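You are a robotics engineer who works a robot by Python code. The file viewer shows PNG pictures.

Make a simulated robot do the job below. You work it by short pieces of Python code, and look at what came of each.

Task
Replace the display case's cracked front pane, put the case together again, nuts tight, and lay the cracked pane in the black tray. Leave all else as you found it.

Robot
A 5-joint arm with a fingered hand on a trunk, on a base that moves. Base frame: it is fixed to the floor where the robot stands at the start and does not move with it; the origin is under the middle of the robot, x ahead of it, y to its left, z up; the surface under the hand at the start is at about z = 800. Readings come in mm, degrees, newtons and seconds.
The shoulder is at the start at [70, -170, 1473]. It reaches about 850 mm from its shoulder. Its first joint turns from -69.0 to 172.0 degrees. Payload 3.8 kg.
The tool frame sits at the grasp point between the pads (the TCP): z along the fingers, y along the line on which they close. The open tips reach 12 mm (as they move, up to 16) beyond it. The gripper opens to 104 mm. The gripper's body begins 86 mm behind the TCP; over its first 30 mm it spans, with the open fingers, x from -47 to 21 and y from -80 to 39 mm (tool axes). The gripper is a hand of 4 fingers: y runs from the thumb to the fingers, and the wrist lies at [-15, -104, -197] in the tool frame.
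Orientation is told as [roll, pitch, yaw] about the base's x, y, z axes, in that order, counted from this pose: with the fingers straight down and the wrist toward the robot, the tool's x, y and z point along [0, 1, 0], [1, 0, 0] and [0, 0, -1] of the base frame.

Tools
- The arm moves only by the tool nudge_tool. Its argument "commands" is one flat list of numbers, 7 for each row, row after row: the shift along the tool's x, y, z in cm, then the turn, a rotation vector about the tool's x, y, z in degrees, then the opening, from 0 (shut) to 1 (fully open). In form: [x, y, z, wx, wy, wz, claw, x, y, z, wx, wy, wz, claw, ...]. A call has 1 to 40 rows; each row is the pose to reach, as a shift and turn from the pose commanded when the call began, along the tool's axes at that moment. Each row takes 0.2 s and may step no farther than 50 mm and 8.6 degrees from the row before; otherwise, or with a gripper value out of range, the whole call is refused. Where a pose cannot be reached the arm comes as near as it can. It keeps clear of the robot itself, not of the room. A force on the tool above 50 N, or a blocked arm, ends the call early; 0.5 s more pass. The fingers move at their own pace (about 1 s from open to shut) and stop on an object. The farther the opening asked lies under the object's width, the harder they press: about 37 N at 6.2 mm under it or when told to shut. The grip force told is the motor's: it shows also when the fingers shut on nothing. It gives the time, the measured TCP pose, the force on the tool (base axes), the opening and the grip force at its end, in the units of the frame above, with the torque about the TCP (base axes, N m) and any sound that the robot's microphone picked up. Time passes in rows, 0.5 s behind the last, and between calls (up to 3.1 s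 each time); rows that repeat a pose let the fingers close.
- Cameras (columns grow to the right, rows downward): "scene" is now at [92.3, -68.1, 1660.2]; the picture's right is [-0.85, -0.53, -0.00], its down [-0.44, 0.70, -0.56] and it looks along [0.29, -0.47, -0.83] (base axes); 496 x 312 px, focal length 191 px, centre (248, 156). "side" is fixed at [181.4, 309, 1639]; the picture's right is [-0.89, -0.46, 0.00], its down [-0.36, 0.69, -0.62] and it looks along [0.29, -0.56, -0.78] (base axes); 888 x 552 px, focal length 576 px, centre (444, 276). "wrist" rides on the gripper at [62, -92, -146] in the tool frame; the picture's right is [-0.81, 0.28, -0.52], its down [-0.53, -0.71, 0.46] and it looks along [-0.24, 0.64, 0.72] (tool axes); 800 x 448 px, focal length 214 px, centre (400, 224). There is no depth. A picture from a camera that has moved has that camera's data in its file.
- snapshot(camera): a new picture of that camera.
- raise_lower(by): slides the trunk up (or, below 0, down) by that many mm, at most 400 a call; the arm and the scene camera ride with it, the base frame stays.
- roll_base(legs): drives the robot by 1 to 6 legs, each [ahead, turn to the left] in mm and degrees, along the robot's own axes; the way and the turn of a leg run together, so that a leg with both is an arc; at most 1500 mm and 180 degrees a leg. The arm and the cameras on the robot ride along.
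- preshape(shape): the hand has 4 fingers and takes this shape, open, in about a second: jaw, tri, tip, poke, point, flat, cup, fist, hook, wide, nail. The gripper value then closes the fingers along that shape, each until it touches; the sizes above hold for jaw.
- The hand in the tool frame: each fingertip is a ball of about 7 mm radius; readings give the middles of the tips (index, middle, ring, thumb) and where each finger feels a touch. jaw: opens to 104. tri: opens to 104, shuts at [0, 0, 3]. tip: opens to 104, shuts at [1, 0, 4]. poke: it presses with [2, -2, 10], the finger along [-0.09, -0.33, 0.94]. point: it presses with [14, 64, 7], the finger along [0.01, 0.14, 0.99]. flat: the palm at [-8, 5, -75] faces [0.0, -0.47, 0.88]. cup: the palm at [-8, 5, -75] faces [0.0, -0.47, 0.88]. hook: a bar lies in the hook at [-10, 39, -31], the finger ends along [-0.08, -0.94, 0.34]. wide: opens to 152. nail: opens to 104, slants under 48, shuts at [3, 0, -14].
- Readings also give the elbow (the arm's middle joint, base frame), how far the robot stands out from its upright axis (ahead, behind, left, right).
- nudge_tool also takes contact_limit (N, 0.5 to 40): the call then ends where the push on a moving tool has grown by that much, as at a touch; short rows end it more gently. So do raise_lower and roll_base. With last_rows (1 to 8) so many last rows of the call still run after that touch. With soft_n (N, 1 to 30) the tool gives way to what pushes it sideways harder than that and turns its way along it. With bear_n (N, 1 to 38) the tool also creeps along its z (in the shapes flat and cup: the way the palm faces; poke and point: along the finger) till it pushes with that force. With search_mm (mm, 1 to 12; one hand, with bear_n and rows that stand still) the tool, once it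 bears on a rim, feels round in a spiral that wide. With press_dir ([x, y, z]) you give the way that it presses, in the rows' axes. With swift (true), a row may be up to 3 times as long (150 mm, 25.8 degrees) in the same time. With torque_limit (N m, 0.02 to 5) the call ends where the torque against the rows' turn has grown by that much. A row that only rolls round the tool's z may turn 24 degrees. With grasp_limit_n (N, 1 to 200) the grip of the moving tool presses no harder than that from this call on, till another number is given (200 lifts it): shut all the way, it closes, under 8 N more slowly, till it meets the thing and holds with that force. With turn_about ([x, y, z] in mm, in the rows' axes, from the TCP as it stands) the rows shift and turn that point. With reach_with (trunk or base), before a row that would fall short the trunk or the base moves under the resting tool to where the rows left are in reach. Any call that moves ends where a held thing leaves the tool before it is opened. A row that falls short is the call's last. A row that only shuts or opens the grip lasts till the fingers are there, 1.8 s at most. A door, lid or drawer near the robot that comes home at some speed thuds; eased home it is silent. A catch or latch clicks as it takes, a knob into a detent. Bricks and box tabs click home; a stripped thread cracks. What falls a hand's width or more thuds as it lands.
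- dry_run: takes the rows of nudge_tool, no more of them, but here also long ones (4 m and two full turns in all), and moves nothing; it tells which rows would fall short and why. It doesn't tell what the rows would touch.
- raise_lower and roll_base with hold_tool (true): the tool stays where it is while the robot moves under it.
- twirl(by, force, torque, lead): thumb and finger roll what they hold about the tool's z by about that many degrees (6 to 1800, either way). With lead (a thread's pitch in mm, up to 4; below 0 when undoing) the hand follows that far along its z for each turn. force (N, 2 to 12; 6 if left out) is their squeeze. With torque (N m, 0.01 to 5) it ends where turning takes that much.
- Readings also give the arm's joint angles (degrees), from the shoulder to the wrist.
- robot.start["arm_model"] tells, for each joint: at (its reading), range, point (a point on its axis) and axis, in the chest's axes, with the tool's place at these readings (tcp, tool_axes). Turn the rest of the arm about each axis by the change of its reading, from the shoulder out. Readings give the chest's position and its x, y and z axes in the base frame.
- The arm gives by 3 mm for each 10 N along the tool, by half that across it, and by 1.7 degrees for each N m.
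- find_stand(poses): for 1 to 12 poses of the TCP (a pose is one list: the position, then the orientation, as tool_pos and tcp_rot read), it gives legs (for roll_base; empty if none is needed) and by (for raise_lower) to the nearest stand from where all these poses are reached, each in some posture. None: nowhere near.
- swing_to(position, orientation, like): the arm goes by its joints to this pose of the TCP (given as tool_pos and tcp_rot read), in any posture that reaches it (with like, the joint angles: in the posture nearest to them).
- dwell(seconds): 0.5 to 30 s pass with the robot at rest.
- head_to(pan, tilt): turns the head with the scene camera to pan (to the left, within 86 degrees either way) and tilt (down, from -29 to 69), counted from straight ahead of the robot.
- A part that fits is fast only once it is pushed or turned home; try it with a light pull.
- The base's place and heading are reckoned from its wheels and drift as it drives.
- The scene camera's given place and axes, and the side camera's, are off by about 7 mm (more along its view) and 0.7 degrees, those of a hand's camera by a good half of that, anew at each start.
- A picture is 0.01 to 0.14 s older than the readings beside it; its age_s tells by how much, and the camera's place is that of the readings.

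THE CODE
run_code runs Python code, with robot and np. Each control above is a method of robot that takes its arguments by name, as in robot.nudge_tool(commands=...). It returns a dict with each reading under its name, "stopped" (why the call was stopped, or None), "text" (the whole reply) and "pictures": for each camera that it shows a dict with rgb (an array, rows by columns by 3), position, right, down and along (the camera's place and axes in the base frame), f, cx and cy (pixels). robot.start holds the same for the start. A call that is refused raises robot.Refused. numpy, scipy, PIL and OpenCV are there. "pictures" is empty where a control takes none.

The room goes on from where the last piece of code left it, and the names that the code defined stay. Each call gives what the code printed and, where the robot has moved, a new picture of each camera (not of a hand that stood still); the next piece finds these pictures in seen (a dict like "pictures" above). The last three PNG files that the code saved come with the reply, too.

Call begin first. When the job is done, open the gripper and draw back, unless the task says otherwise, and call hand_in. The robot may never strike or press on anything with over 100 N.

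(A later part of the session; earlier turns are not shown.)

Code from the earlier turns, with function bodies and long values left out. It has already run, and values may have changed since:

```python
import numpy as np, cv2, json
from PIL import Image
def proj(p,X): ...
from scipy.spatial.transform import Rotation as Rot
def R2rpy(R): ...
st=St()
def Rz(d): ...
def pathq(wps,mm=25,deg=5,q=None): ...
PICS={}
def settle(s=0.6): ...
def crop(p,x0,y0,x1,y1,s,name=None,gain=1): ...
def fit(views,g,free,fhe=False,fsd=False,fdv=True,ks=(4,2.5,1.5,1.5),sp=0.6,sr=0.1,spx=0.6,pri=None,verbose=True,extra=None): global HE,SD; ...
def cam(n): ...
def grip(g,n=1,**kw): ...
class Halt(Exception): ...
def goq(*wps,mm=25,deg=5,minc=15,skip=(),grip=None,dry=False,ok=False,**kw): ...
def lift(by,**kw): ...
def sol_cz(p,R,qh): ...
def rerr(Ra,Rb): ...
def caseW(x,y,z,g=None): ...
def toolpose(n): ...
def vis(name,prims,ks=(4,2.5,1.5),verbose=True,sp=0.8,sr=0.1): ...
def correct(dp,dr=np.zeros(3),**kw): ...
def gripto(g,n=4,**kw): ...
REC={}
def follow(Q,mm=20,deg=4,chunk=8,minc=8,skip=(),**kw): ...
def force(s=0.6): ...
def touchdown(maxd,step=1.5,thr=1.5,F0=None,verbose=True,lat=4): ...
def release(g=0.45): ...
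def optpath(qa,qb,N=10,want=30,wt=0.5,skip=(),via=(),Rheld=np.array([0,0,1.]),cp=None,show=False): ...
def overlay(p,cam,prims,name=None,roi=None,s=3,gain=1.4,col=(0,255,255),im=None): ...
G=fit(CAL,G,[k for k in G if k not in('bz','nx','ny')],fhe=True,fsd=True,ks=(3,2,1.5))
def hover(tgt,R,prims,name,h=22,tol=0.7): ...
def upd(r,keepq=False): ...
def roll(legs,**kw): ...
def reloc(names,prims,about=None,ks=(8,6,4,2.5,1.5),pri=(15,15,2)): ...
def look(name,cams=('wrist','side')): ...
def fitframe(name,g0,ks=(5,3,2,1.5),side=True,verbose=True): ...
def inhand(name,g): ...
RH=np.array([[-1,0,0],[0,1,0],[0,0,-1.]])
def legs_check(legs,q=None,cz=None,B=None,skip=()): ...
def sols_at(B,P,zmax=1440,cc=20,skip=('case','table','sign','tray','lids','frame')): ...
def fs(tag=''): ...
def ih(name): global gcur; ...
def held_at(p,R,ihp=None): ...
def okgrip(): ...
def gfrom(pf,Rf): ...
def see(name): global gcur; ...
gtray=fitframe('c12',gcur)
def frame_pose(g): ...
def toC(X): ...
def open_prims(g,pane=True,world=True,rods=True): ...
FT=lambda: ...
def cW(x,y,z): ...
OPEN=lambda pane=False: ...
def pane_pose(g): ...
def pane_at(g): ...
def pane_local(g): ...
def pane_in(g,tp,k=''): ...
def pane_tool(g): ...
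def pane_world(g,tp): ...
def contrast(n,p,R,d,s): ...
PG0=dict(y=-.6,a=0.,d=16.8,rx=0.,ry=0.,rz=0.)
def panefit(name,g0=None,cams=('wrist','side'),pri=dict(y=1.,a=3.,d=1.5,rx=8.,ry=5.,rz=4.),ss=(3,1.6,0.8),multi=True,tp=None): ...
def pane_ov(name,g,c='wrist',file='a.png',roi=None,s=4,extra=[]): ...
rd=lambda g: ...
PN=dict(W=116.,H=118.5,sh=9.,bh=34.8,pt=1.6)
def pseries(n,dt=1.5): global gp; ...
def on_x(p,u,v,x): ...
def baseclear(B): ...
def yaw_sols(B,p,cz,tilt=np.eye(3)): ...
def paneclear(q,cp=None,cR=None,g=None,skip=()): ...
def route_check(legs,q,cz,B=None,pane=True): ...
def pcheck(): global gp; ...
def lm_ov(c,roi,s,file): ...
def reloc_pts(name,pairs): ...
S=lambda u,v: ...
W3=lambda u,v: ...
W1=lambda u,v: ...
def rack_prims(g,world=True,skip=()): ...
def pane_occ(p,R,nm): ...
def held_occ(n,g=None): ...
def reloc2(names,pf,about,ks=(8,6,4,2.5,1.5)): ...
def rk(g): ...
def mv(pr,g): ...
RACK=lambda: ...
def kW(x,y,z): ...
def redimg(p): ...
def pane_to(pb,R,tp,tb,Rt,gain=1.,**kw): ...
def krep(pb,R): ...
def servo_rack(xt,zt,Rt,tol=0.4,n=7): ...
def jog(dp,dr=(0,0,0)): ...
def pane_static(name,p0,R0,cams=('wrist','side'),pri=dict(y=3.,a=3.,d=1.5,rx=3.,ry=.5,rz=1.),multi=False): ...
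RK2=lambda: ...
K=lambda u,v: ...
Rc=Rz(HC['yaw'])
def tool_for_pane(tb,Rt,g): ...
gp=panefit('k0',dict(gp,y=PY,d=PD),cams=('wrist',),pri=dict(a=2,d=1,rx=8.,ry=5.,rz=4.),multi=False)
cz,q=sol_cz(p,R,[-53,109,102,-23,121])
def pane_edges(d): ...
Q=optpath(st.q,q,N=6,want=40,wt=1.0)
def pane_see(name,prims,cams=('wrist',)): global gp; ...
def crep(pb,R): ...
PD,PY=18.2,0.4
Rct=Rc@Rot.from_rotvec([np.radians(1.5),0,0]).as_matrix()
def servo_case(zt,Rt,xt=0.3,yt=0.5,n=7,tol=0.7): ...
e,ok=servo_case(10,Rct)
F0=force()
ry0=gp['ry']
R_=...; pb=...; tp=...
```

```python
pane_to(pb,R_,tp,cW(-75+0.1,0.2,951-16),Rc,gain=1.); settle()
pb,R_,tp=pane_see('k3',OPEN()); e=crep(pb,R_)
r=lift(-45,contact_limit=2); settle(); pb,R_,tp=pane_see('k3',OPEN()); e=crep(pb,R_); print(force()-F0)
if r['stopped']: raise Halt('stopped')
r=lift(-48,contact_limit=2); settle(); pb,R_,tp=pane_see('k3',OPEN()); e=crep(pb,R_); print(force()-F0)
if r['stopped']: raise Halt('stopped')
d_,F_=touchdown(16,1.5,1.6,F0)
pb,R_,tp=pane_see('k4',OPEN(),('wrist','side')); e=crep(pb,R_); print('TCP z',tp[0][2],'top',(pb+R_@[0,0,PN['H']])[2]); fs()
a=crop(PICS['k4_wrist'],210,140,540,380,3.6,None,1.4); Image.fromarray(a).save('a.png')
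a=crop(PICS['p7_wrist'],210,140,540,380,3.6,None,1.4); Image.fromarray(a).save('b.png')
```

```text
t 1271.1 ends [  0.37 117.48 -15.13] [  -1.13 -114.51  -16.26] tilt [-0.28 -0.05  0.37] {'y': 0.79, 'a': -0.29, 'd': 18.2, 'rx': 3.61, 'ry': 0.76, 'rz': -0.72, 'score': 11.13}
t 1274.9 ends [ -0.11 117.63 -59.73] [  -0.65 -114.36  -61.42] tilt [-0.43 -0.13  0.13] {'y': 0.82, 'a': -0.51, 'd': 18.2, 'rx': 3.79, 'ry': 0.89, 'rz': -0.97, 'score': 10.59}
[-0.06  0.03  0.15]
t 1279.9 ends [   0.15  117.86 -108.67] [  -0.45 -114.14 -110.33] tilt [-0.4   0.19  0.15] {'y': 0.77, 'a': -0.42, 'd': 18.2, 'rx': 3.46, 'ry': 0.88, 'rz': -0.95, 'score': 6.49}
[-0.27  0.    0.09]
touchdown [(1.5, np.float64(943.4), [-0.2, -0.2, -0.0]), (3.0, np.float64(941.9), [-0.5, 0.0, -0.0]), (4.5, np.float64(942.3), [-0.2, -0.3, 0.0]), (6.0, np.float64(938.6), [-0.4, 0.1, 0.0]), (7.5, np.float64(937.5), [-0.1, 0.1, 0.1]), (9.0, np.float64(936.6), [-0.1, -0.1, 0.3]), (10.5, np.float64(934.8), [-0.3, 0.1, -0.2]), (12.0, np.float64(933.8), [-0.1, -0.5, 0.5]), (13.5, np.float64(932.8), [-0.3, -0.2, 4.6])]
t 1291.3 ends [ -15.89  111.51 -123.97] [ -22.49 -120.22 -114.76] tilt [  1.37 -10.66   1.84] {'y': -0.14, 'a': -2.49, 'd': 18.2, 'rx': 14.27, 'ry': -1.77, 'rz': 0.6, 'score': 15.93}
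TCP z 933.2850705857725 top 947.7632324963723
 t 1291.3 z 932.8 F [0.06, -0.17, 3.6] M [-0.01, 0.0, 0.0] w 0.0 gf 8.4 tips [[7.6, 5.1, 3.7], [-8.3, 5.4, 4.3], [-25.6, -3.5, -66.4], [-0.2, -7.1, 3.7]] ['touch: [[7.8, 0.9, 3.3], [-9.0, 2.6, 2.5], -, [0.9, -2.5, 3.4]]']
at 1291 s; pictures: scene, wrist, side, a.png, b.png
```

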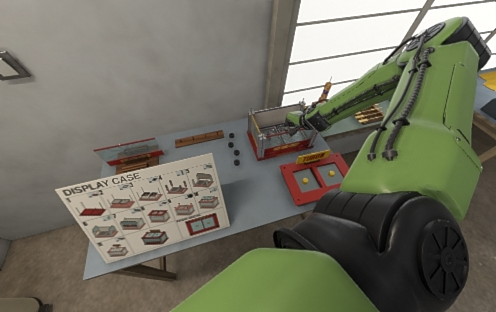

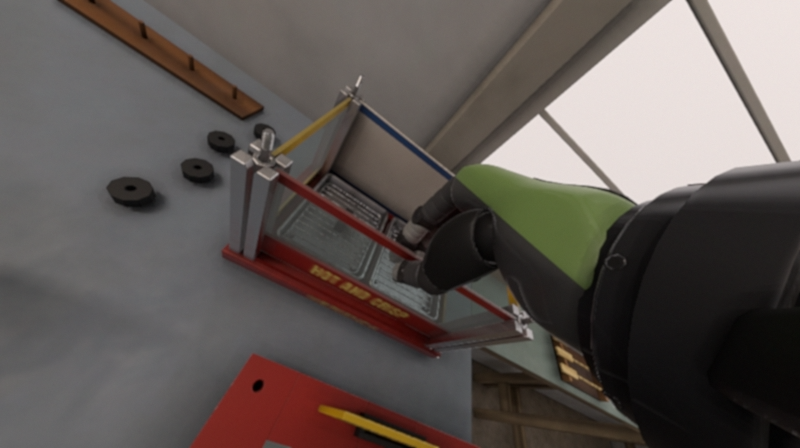

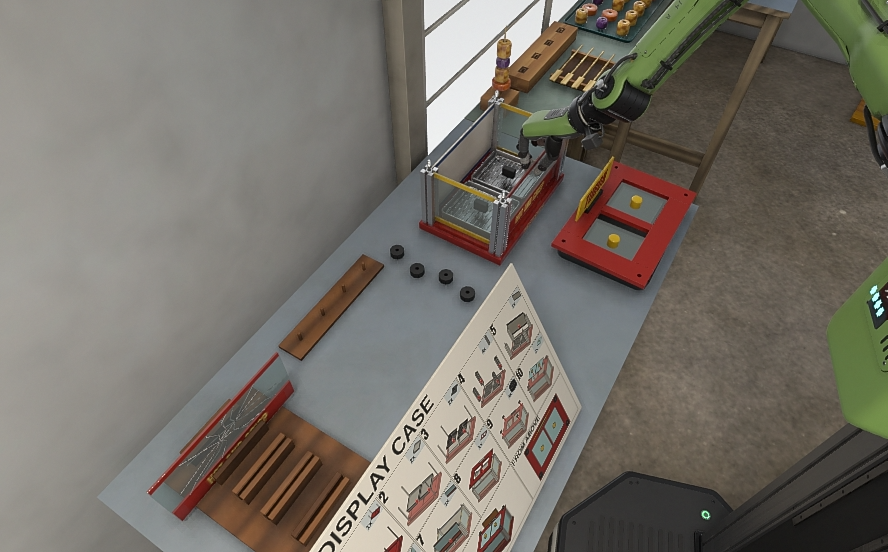

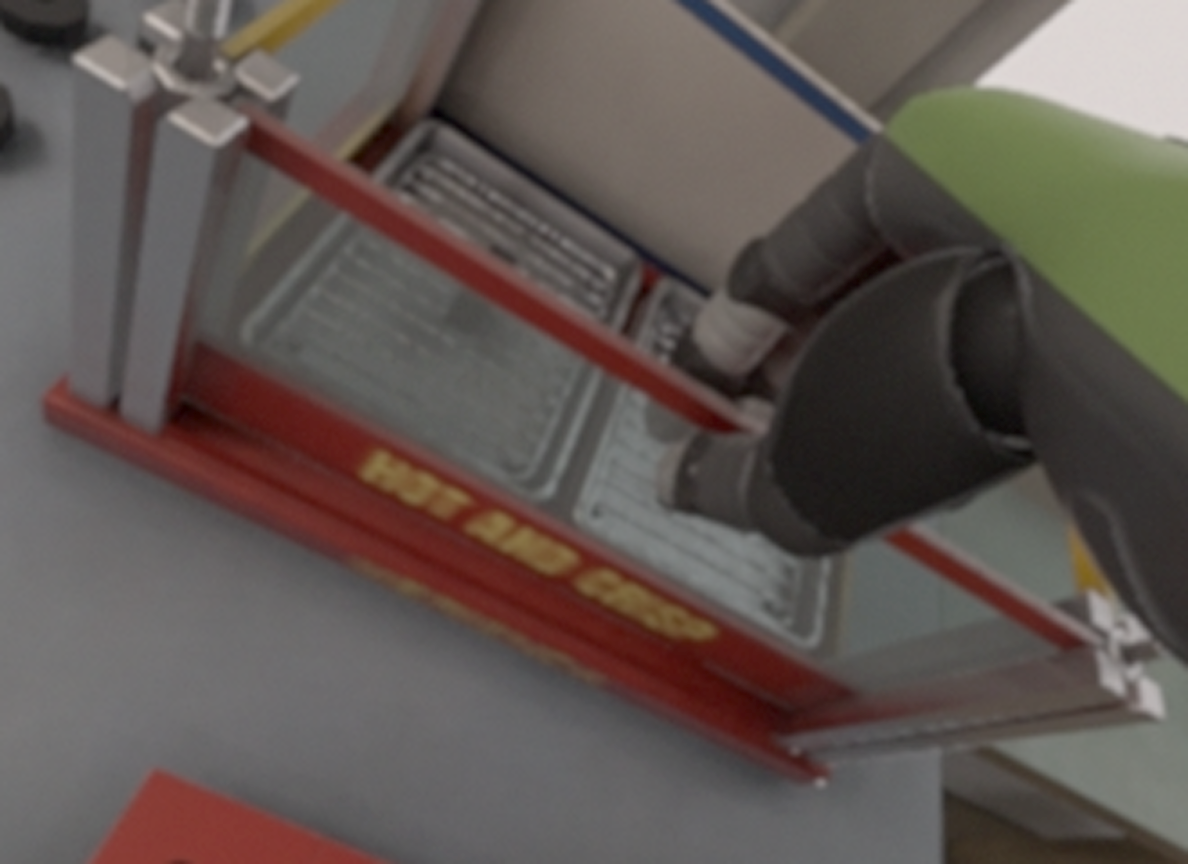

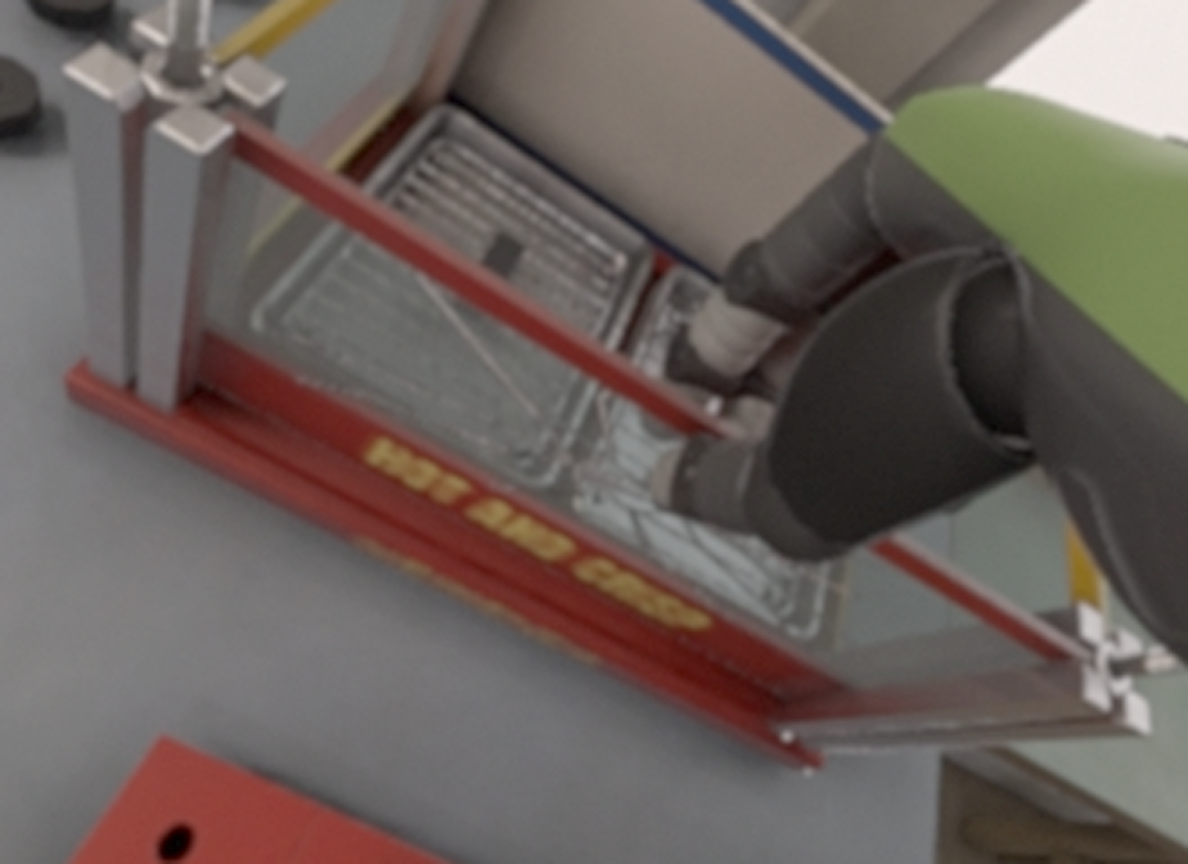

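```python
lift(0.8); gripto(0.10,2); gripto(0.28,3); settle(); fs()
lift(40,contact_limit=3); lift(60); settle(); fs()
look('k5')
a=crop(PICS['c12_side'],470,100,590,270,5,None,1.2); b=crop(PICS['k5_side'],470,100,590,270,5,None,1.2); Image.fromarray(np.hstack([a,b])).save('a.png')
fit({'k5_wrist':lambda g:OPEN(True)},{},[],ks=(3,2,1.5),sp=.8,sr=.1)
overlay(PICS['k5_wrist'],cam('k5_wrist'),OPEN(True),'b.png',(200,130,500,400),4);
```

```text
t 1296.0 z 932.8 F [0.12, 0.46, 0.09] M [0.03, 0.0, 0.02] w 28.3 gf 0.0 tips [[9.2, 21.0, 3.7], [-9.1, 21.8, 4.1], [-24.4, -6.9, -55.7], [0.4, -21.8, 2.5]] []
 t 1301.0 z 1032.8 F [0.22, -0.07, 0.18] M [-0.02, -0.01, -0.03] w 28.4 gf 0.0 tips [[9.2, 21.0, 3.7], [-9.1, 21.8, 4.1], [-24.4, -6.9, -55.7], [0.4, -21.8, 2.5]] []

   k5_wrist 133 / 165 med 0.22 [-0.21, -0.55, 0.19, -0.04, 0.08, 0.13]
at 1301 s; pictures: scene, wrist, side, a.png, b.png
```

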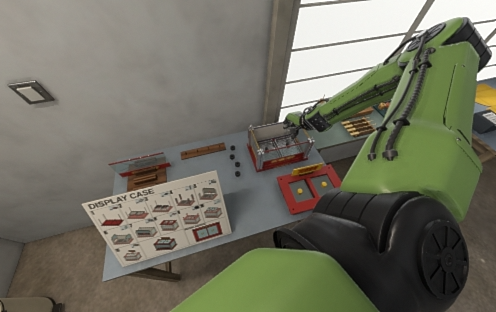

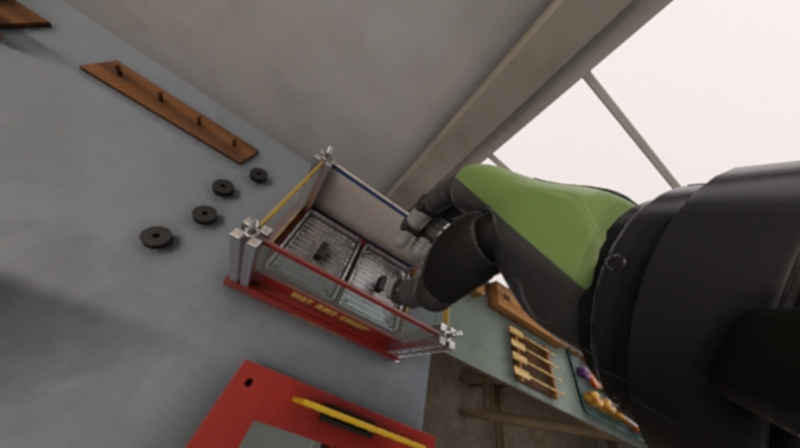

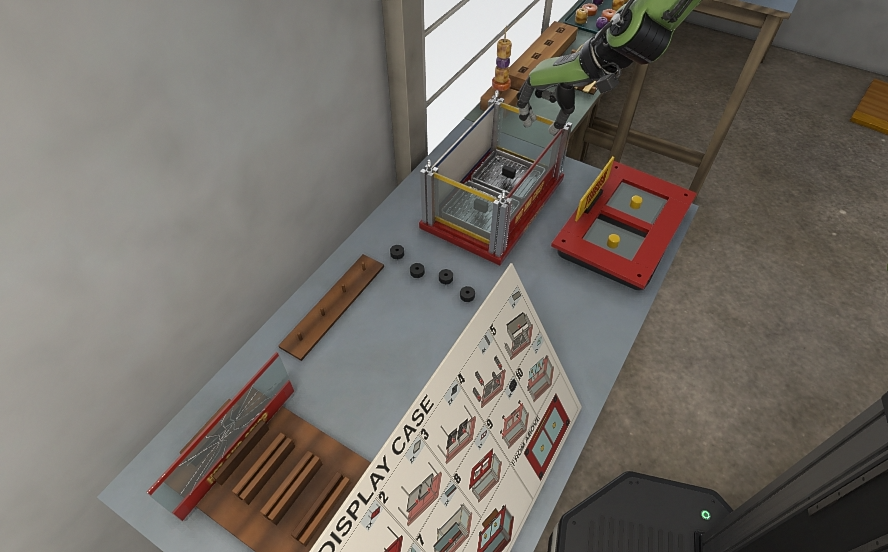

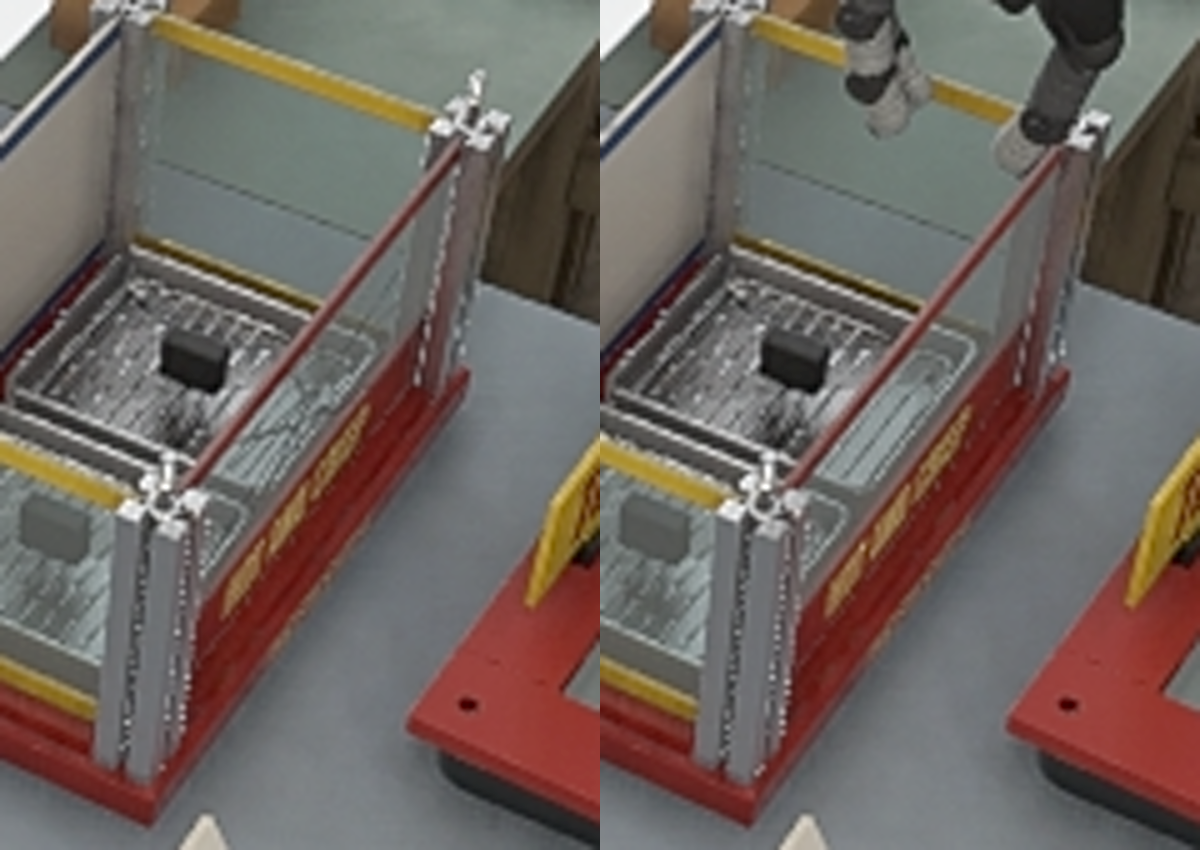

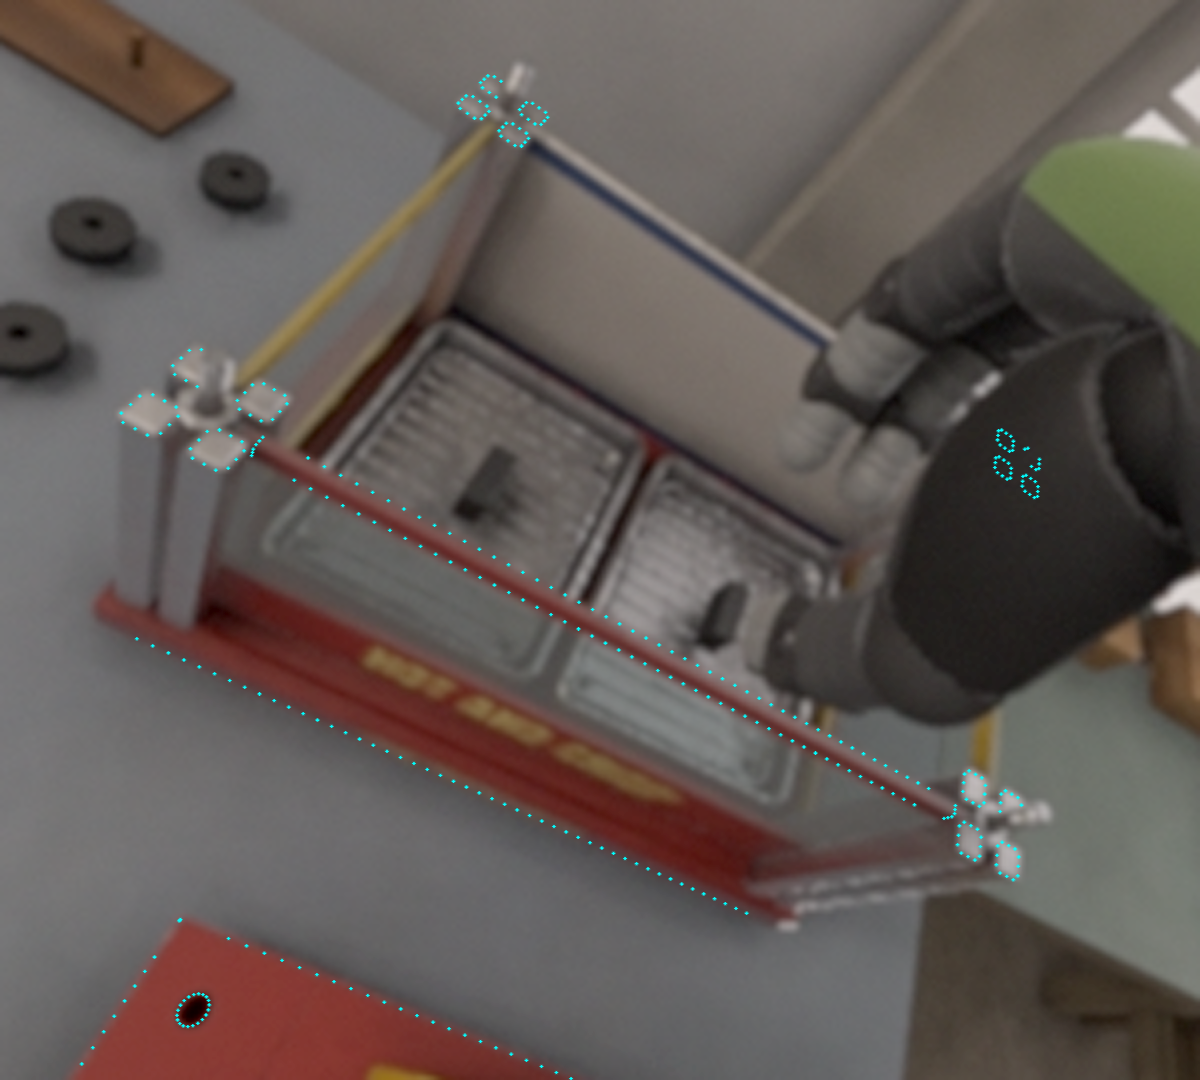

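```python
REC['newpane_in']=dict(B=st.B.copy(),t=st.r['time_s'])
pfT,RfT=frame_pose(gtray); GP2=np.array([15.,0.,-1.5])
RfT0=Rz(np.degrees(np.arctan2(RfT[1,0],RfT[0,0])))
# hand pre-tilted by the pinch's natural 2.5 deg about tool x
RIH0=Rot.from_rotvec(np.radians([2.5,0,0])).as_matrix()@RH
Rg=RfT0@RIH0.T; pg=pfT+RfT0@GP2+Rg@[0,1.3,0]; print(pg,R2rpy(Rg))
hd=np.array([np.cos(np.radians(st.B[2])),np.sin(np.radians(st.B[2]))])
for dd in (-110,-125,-140):
    B=np.array([*(st.B[:2]+dd*hd),st.B[2]]); print(dd,B,sols_at(B,(pg,Rg)))
    d2=(caseW(0,0,0)-pfT)[:2]@hd; B2=np.array([*(B[:2]+d2*hd),B[2]]); Rg2=Rz(G['yaw'])@RIH0.T; print('   case',d2,B2,baseclear(B2),sols_at(B2,(caseW(15,0,960.4),Rg2)))
B=np.array([*(st.B[:2]-125*hd),st.B[2]]); o=[o for o in sols_at(B,(pg,Rg)) if o[1][1]>60][0]
lift(40); Q=optpath(st.q,np.array(o[1],float),N=8,want=40,wt=0.1)
```

```text
[ 243.28 -553.02  833.71] [-0.   -2.5  84.38]
-110 [-255.16 -154.35   14.4 ] [(1171, [-58, 110, 66, 64, 51], (271.99015326472, 'nutBR', 'hand3'), 221)]
   case 263.3162418163177 [ -0.12 -88.88  14.4 ] 138 [(1288, [-58, 111, 63, 68, 50], (145.25468787808293, 'wall', 'fore'), 79)]
-125 [-269.69 -158.08   14.4 ] [(1152, [-57, 112, 64, 66, 53], (271.98392905420764, 'nutBR', 'hand3'), 233)]
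   case 263.3162418163177 [-14.65 -92.61  14.4 ] 153 [(1267, [-57, 113, 61, 70, 53], (145.25683264232654, 'wall', 'fore'), 84)]
-140 [-284.22 -161.81   14.4 ] [(1130, [-55, 114, 63, 68, 56], (271.9769909850007, 'nutBR', 'hand3'), 247)]
   case 263.3162418163177 [-29.18 -96.34  14.4 ] 163 [(1244, [-55, 115, 59, 72, 55], (145.25935769889662, 'wall', 'fore'), 87)]
path: rows 32 max tilt 2.9 clear 82.7 ('case', 'hand2') ends 82.5 153.6
at 1302 s; pictures: scene, wrist, side
```

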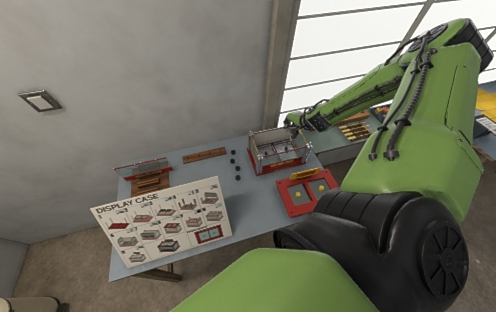

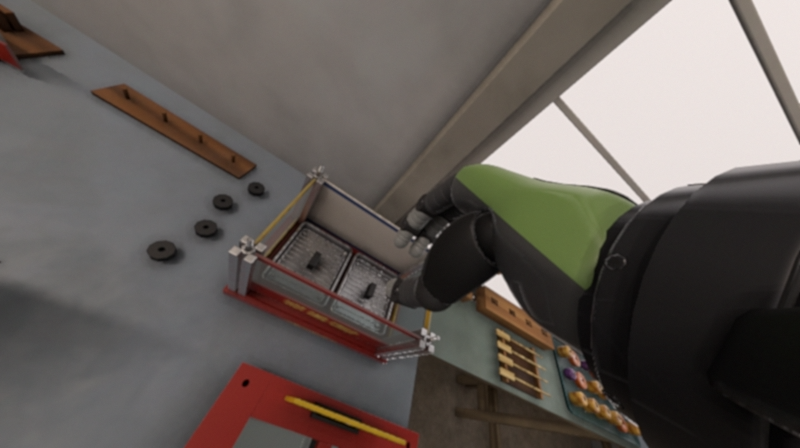

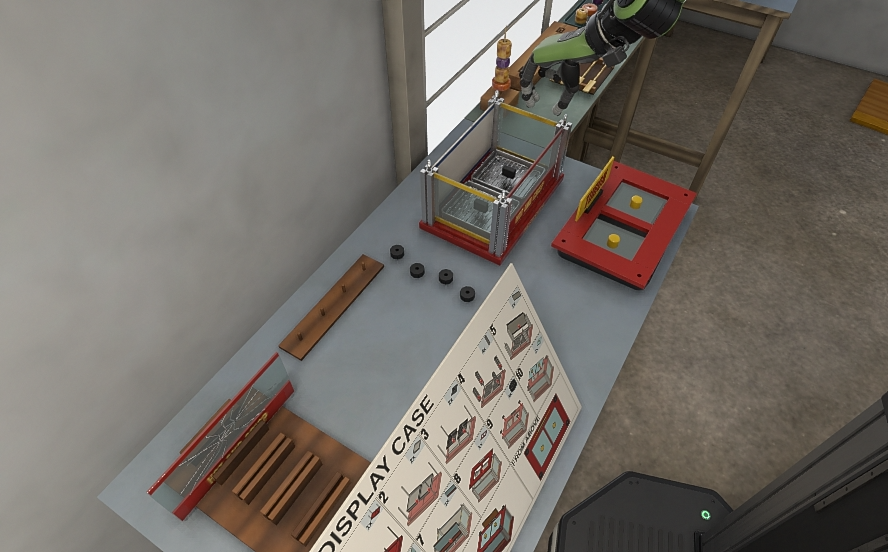

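```python
ims=[]
for n,(a,b) in [('k4',(-1,1)),('p7',(-1,1)),('k4',(1,1)),('c7',(-1,1)),('c12',(-1,-1)),('p2',(-1,-1))]:
    c=cam(n+'_wrist'); X=caseW(a*75,b*125,965); u,v=proj(c,X); roi=(int(u)-25,int(v)-25,int(u)+25,int(v)+25)
    if roi[1]<0 or roi[3]>448: roi=(roi[0],398,roi[2],448)
    im=np.ascontiguousarray(crop(PICS[n+'_wrist'],*roi,8,None,1.3))
    for z in (951,965,970,975):
        for t in np.arange(0,360,30):
            uu,vv=proj(c,caseW(a*75+3*np.cos(np.radians(t)),b*125+3*np.sin(np.radians(t)),z)); cv2.circle(im,(int((uu-roi[0])*8),int((vv-roi[1])*8)),1,(0,255,0) if z==975 else (0,255,255),-1)
    ims.append(im)
Image.fromarray(np.vstack([np.hstack(ims[:3]),np.hstack(ims[3:])])).save('a.png')
```

```text
at 1302 s; pictures: a.png
```

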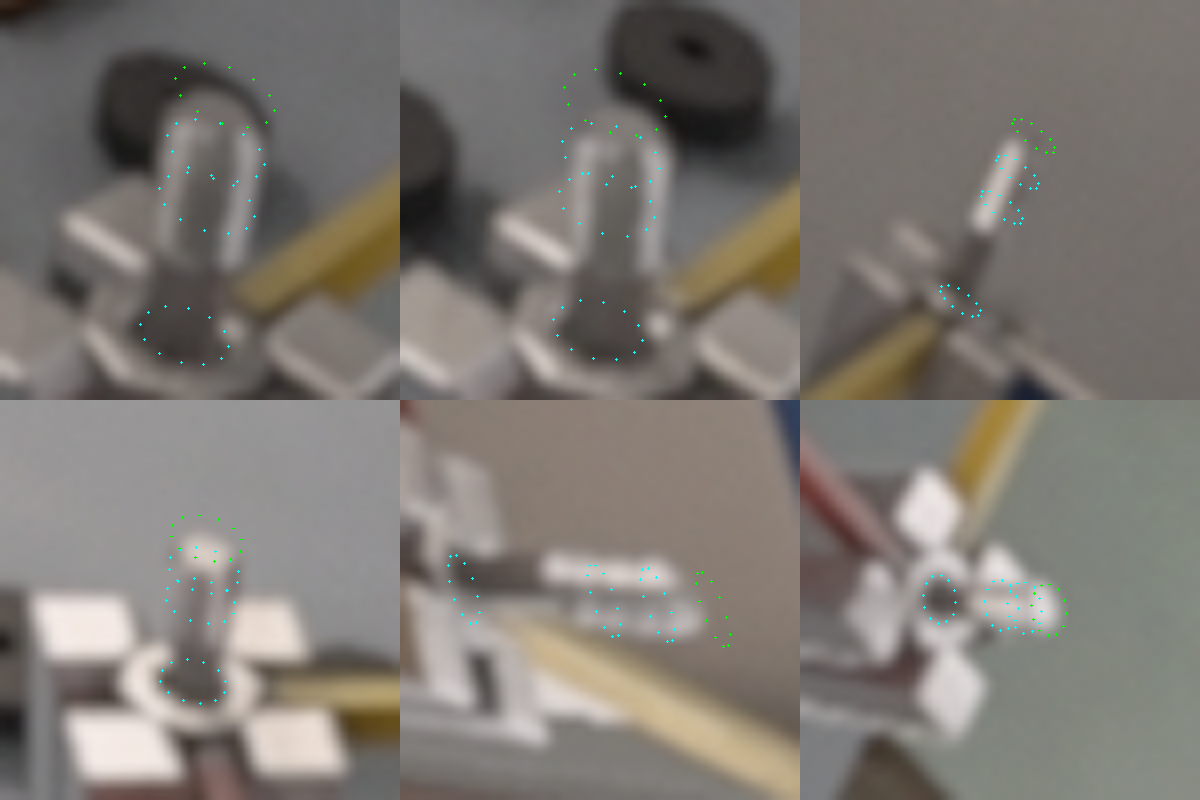

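```python
follow(Q,minc=30); gripto(0.36,1)
print(legs_check([[-122,0]])); roll([[-122,0]])
cz,q=sol_cz(pg,Rg,st.q); goq(q); lift(cz+110-st.cz); settle(); look('f0')
lift(-60); settle(); look('f1')
reloc(['f0_wrist','f1_wrist'],OPEN(True),about=pfT,ks=(5,3,2,1.5))
gcur=fitframe('f1',gtray); print(rd(gtray))
```

```text
legs [[-122, 0]] end [-266.8, -157.3, 14.4] arm 157 case hand1 base 252 chest 307
(157.17974967585772, 252, np.float64(306.656496961407))
base [-272.12, -157.53, 14.33] odo [-272.7, -150.3, 13.3] clear 301
x=-0.85(0.37) y=0.57(0.37) th=-0.14(0.06)
   f0_wrist 167 / 178 med 0.24 [-0.01, 0.08, -0.73, -0.07, -0.02, -0.01]
   f1_wrist 108 / 110 med 0.16 [0.01, -0.08, -0.3, -0.07, -0.04, 0.01]
base now [-272.26, -159.36, 14.47]
x=-257.37(0.16) y=-55.73(0.37) z=-126.46(0.37) rx=0.01(0.09) ry=0.16(0.16) rz=-1.46(0.07)
   f1_wrist 92 / 94 med 0.15 [0.09, 0.23, -0.05, -0.04, -0.02, -0.06]
   f1_side 128 / 130 med 0.18 
{'x': -257.44, 'y': -56.14, 'z': -126.72, 'rx': -0.02, 'ry': 0.09, 'rz': -1.4}
at 1317 s; pictures: scene, wrist, side
```

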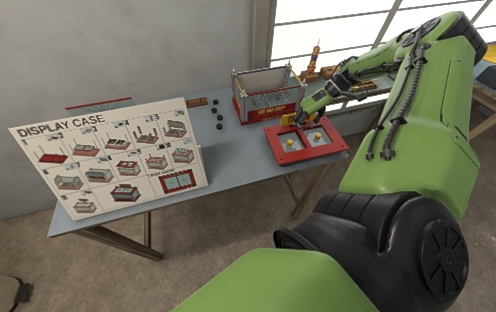

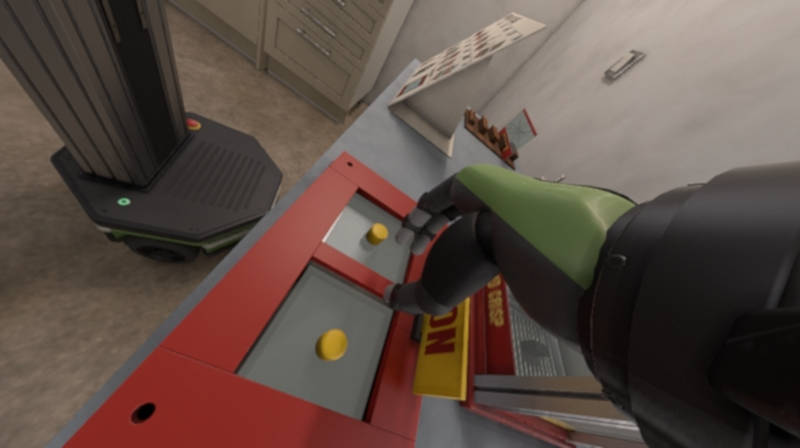

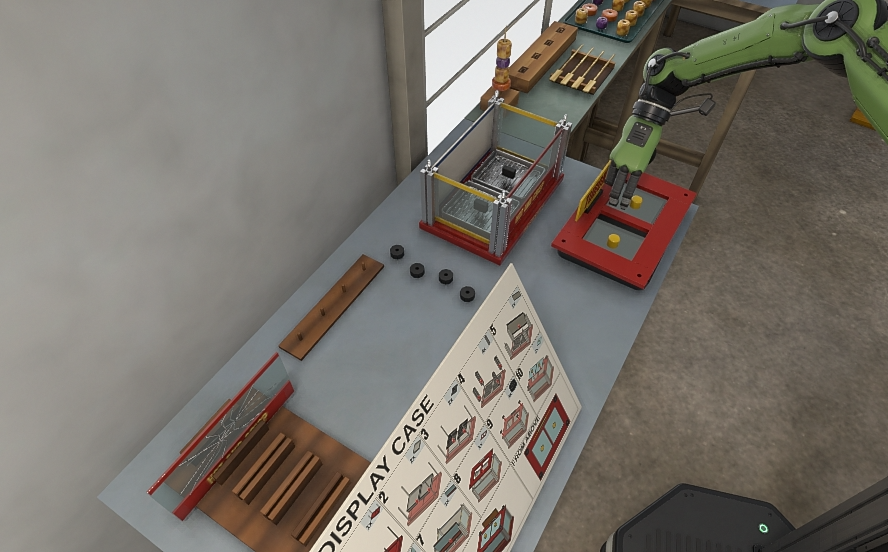

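```python
pv,Rv=hover(pg,Rg,OPEN(True),'f2',h=24)
e=rerr(Rg,Rv); print(e)
if np.abs(e).max()>0.4: correct(np.zeros(3),e)
lift(-(pv-pg)[2],contact_limit=3); settle()
pv,Rv=vis('f3',OPEN(True),verbose=False); print(pg-pv,rerr(Rg,Rv))
if abs((pg-pv)[2])>0.7: lift((pg-pv)[2])
F00=force()
gripto(0.27,2,grasp_limit_n=10); grip(0,1,grasp_limit_n=10); upd(robot.dwell(seconds=2),True); fs()
gcur=dict(gtray); look('f4'); PIH,RIH=ih('f4')
lift(3); lift(4); upd(robot.dwell(seconds=1),True); fs(); p_,R_=see('f5')
for i in range(4):
    upd(robot.dwell(seconds=3),True); fs(); p_,R_=see('f5')
```

```text
err [ -1.57   1.65 -25.77] [ 0.19 -0.27  0.06] med 0.15 n 131
err [ -0.33  -0.17 -25.41] [ 0.23 -0.21  0.07] med 0.12 n 104
[ 0.23 -0.21  0.07]
[-0.32 -0.29 -0.4 ] [ 0.22 -0.22  0.02]
 t 1328.9 z 834.0 F [0.14, 0.39, -0.02] M [0.01, 0.02, 0.03] w 13.5 gf 10.1 tips [[8.1, 13.5, 4.4], [-9.4, 13.2, 3.9], [-25.2, -3.9, -66.7], [-0.5, -14.9, 2.6]] ['touch: [[8.2, 9.1, 4.5], [-9.4, 9.3, 3.5], -, [-0.1, -8.0, 3.1]]']
f4 g {'x': -257.34, 'y': -54.39, 'z': -126.5, 'rx': 0.01, 'ry': 0.15, 'rz': -1.48} | in hand [15.29 -0.26 -1.2 ] tilt [ 2.31 -0.13 -0.01] med [0.14, 0.18] [80, 128]
 t 1331.3 z 841.5 F [-0.06, -0.09, -2.65] M [-0.03, -0.01, 0.01] w 13.2 gf 10.0 tips [[8.1, 13.5, 4.4], [-9.4, 13.2, 3.9], [-25.2, -3.9, -66.7], [-0.5, -14.9, 2.6]] ['touch: [[7.9, 9.5, 3.9], [-9.6, 8.2, 4.6], -, [0.5, -10.4, 2.4]]']
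f5 g {'x': -257.53, 'y': -54.31, 'z': -119.88, 'rx': 0.17, 'ry': -0.46, 'rz': -2.38} | in hand [15.23 -0.39 -0.81] tilt [ 2.2  -0.67  0.84] med [0.11, 0.2] [84, 128]
 t 1334.3 z 841.5 F [0.07, -0.1, -2.79] M [-0.02, 0.0, 0.01] w 12.7 gf 9.7 tips [[8.1, 13.5, 4.4], [-8.6, 12.5, 5.1], [-25.2, -3.9, -66.7], [-0.5, -14.9, 2.6]] ['touch: [[8.0, 8.8, 4.1], [-9.5, 7.4, 3.4], -, [0.9, -8.8, 2.1]]']
f5 g {'x': -257.48, 'y': -54.28, 'z': -119.62, 'rx': -0.84, 'ry': 2.2, 'rz': -1.88} | in hand [14.82 -0.6  -1.53] tilt [3.49 1.94 0.36] med [0.17, 0.19] [133, 130]
 t 1337.3 z 841.5 F [-0.09, 0.01, -2.5] M [0.02, -0.01, -0.05] w 13.3 gf 10.1 tips [[8.1, 13.5, 4.4], [-9.2, 13.0, 3.7], [-25.2, -3.9, -66.7], [-0.5, -14.9, 2.6]] ['touch: [[8.6, 9.3, 4.5], [-8.8, 8.2, 3.7], -, [0.2, -9.9, 2.2]]']
f5 g {'x': -257.59, 'y': -54.25, 'z': -120.01, 'rx': 0.22, 'ry': -0.08, 'rz': -3.64} | in hand [15.25 -0.47 -0.76] tilt [ 2.16 -0.33  2.14] med [0.17, 0.21] [106, 128]
 t 1340.3 z 841.5 F [0.1, 0.02, -2.52] M [0.02, -0.02, 0.01] w 13.9 gf 10.1 tips [[8.2, 13.1, 3.2], [-9.2, 13.0, 3.7], [-25.2, -3.9, -66.7], [-0.5, -14.9, 2.6]] ['touch: [[7.4, 7.4, 4.2], [-9.0, 8.2, 3.8], -, [-0.1, -9.8, 3.2]]']
f5 g {'x': -257.44, 'y': -54.4, 'z': -119.78, 'rx': -0.67, 'ry': 0.14, 'rz': -2.68} | in hand [15.11 -0.66 -1.05] tilt [ 3.06 -0.15  1.17] med [0.11, 0.2] [105, 129]
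 t 1343.3 z 841.5 F [0.06, 0.15, -2.66] M [0.0, -0.02, -0.01] w 13.0 gf 10.2 tips [[8.2, 13.1, 3.2], [-9.4, 13.4, 4.8], [-25.2, -3.9, -66.7], [-0.6, -14.9, 3.2]] ['touch: [[8.3, 8.4, 3.6], [-9.5, 9.0, 4.5], -, [-1.1, -8.9, 2.5]]']
f5 g {'x': -256.76, 'y': -54.98, 'z': -119.6, 'rx': -1.33, 'ry': 2.37, 'rz': 0.41} | in hand [14.12 -1.17 -1.44] tilt [ 3.98  2.1  -1.93] med [0.17, 0.19] [128, 129]
at 1343 s; pictures: scene, wrist, side
```

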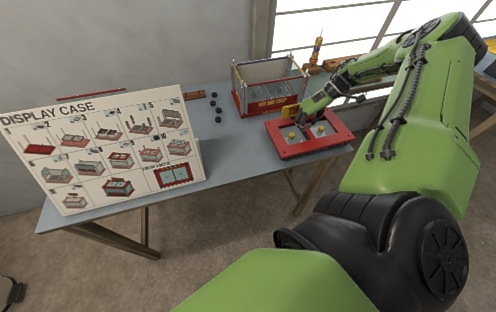

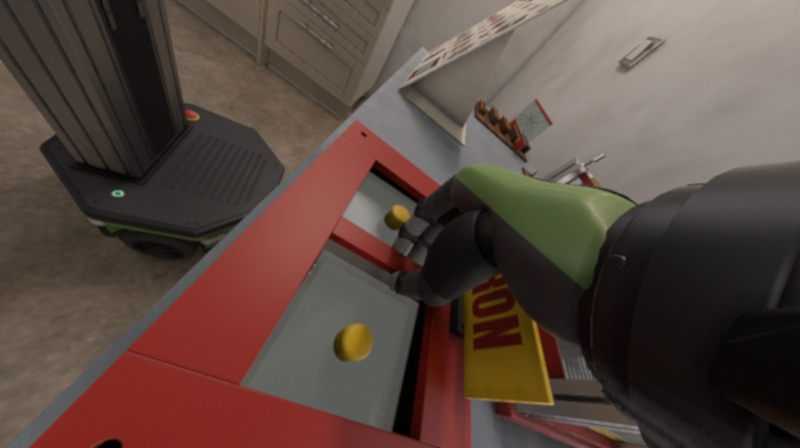

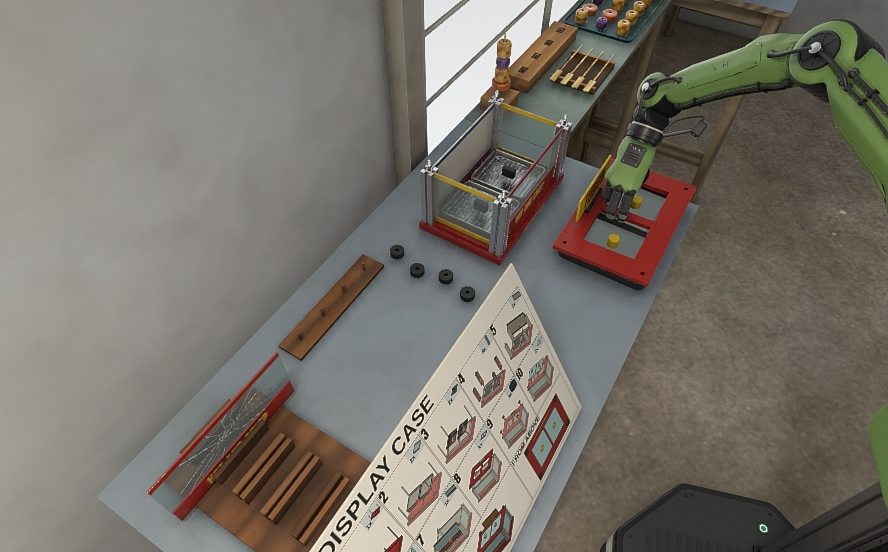

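```python
d_,F_=touchdown(10,1.5,2.3,F00+[0,0,-2.65]); fs()
release(0.34); look('f6'); gcur=fitframe('f6',gtray,verbose=False); print(rd(gcur))
gripto(0.22,2,grasp_limit_n=14)
for g_ in (0.17,):
    grip(g_,3); upd(robot.dwell(seconds=1),True); fs(str(g_))
```

```text
touchdown [(1.5, np.float64(840.8), [-0.3, 0.4, 0.4]), (3.0, np.float64(837.5), [-0.2, 0.2, 0.3]), (4.5, np.float64(837.2), [-0.9, 0.3, 0.1]), (6.0, np.float64(835.9), [-0.2, 0.4, -0.4]), (7.5, np.float64(834.9), [0.5, 0.3, 2.5])]
 t 1349.5 z 834.9 F [0.78, 0.15, -0.23] M [0.05, -0.02, 0.03] w 12.6 gf 10.5 tips [[8.2, 13.1, 3.2], [-9.0, 12.5, 5.4], [-25.2, -3.9, -66.7], [-0.5, -15.4, 3.0]] ['touch: [[8.1, 7.9, 4.0], [-8.5, 8.6, 4.4], -, [0.1, -10.6, 2.9]]']
{'x': -257.35, 'y': -54.52, 'z': -126.04, 'rx': -0.08, 'ry': 0.3, 'rz': -1.44}
0.17 t 1356.2 z 834.1 F [0.02, 0.18, -0.01] M [-0.01, -0.01, -0.01] w 17.2 gf 5.9 tips [[9.0, 15.3, 4.1], [-8.4, 16.4, 3.4], [-25.6, -4.8, -65.0], [0.2, -12.7, 2.2]] ['touch: [[9.2, 10.3, 4.0], [-9.3, 10.3, 2.6], -, [-0.3, -7.8, 3.4]]']
at 1356 s; pictures: scene, wrist, side
```

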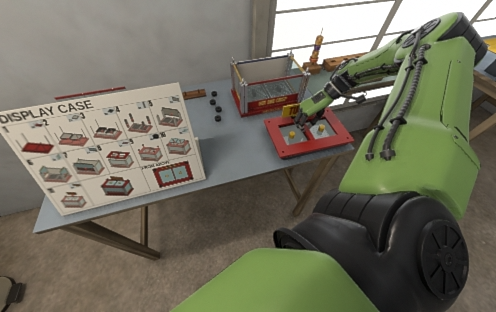

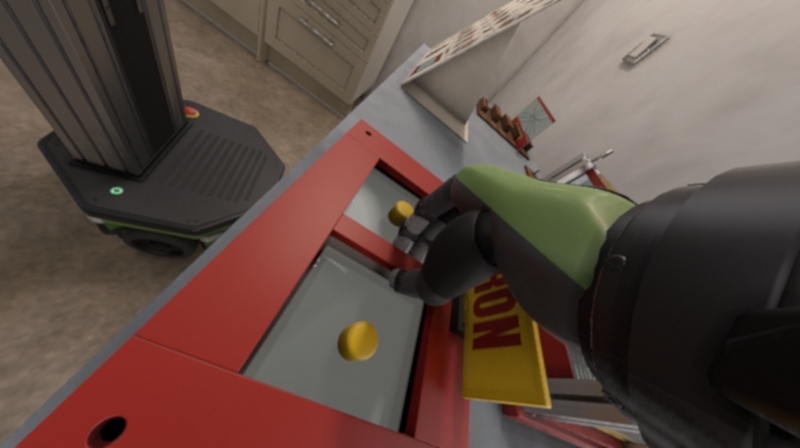

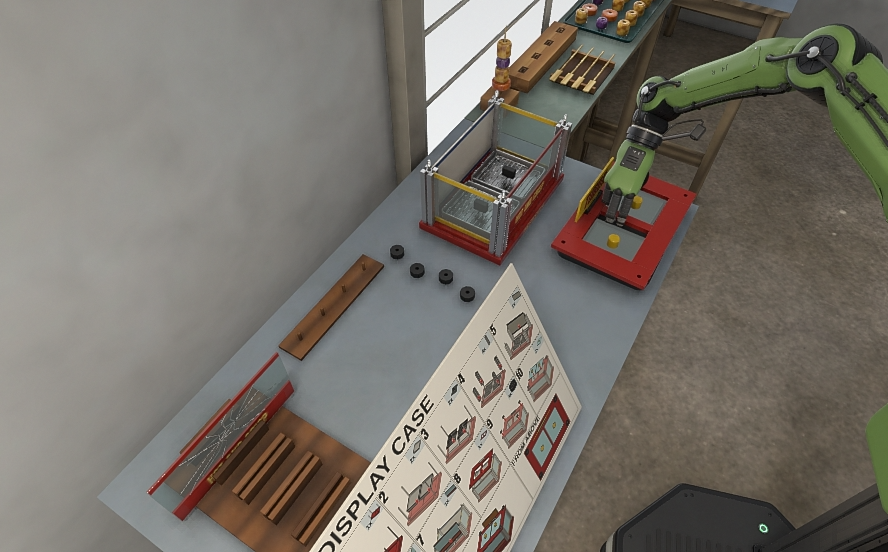

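```python
def fseries(n,dt):
    global gcur,PIH,RIH
    for i in range(n):
        upd(robot.dwell(seconds=dt),True); look('s'); gcur=gfrom(*held_at(*toolpose('s_wrist')))
        gcur=fitframe('s',gcur,ks=(8,5,3,2,1.5),verbose=False); PIH,RIH=inhand('s',gcur); r=st.r
        print(r['time_s'],PIH,np.degrees(Rot.from_matrix(RIH@RH.T).as_rotvec()),'med %.2f'%np.median(np.abs(st.E['s_wrist'])),'gf',r['grasp_force'],'w',r['width'],'Fz',r['mean force'][2])
look('f7'); PIH,RIH=ih('f7')
lift(3); lift(4)
fseries(12,2)
```

```text
f7 g {'x': -257.28, 'y': -53.41, 'z': -126.23, 'rx': -0.06, 'ry': 0.39, 'rz': -1.41} | in hand [14.47  0.75 -2.15] tilt [ 2.33  0.4  -0.23] med [0.2, 0.2] [136, 128]
1359.8 [14.59 -0.04  4.9 ] [ 2.49  0.23 -0.31] med 0.22 gf 1.0 w 15.4 Fz 1.21
1361.8 [14.59 -0.04  4.89] [ 2.49  0.22 -0.32] med 0.22 gf 0.6 w 15.4 Fz 1.4
1363.8 [14.6  -0.04  4.91] [ 2.49  0.22 -0.31] med 0.22 gf 0.4 w 15.4 Fz 1.52
1365.8 [14.59 -0.04  4.9 ] [ 2.5   0.23 -0.32] med 0.22 gf 0.8 w 15.4 Fz 1.44
1367.8 [14.59 -0.04  4.91] [ 2.49  0.23 -0.32] med 0.22 gf 1.1 w 15.4 Fz 1.31
1369.8 [14.6  -0.04  4.91] [ 2.49  0.23 -0.32] med 0.22 gf 1.1 w 15.4 Fz 1.5
1371.8 [14.6  -0.04  4.89] [ 2.5   0.22 -0.32] med 0.22 gf 0.9 w 15.4 Fz 1.17
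1373.8 [14.59 -0.05  4.89] [ 2.49  0.23 -0.32] med 0.22 gf 0.8 w 15.4 Fz 1.54
1375.8 [14.59 -0.04  4.88] [ 2.5   0.23 -0.32] med 0.22 gf 0.8 w 15.4 Fz 1.3
1377.8 [14.59 -0.04  4.88] [ 2.5   0.22 -0.32] med 0.22 gf 0.9 w 15.4 Fz 1.5
1379.8 [14.59 -0.05  4.89] [ 2.49  0.23 -0.31] med 0.22 gf 0.7 w 15.4 Fz 1.42
1381.8 [14.59 -0.04  4.89] [ 2.49  0.22 -0.32] med 0.22 gf 0.8 w 15.4 Fz 1.33
at 1382 s; pictures: scene, wrist, side
```

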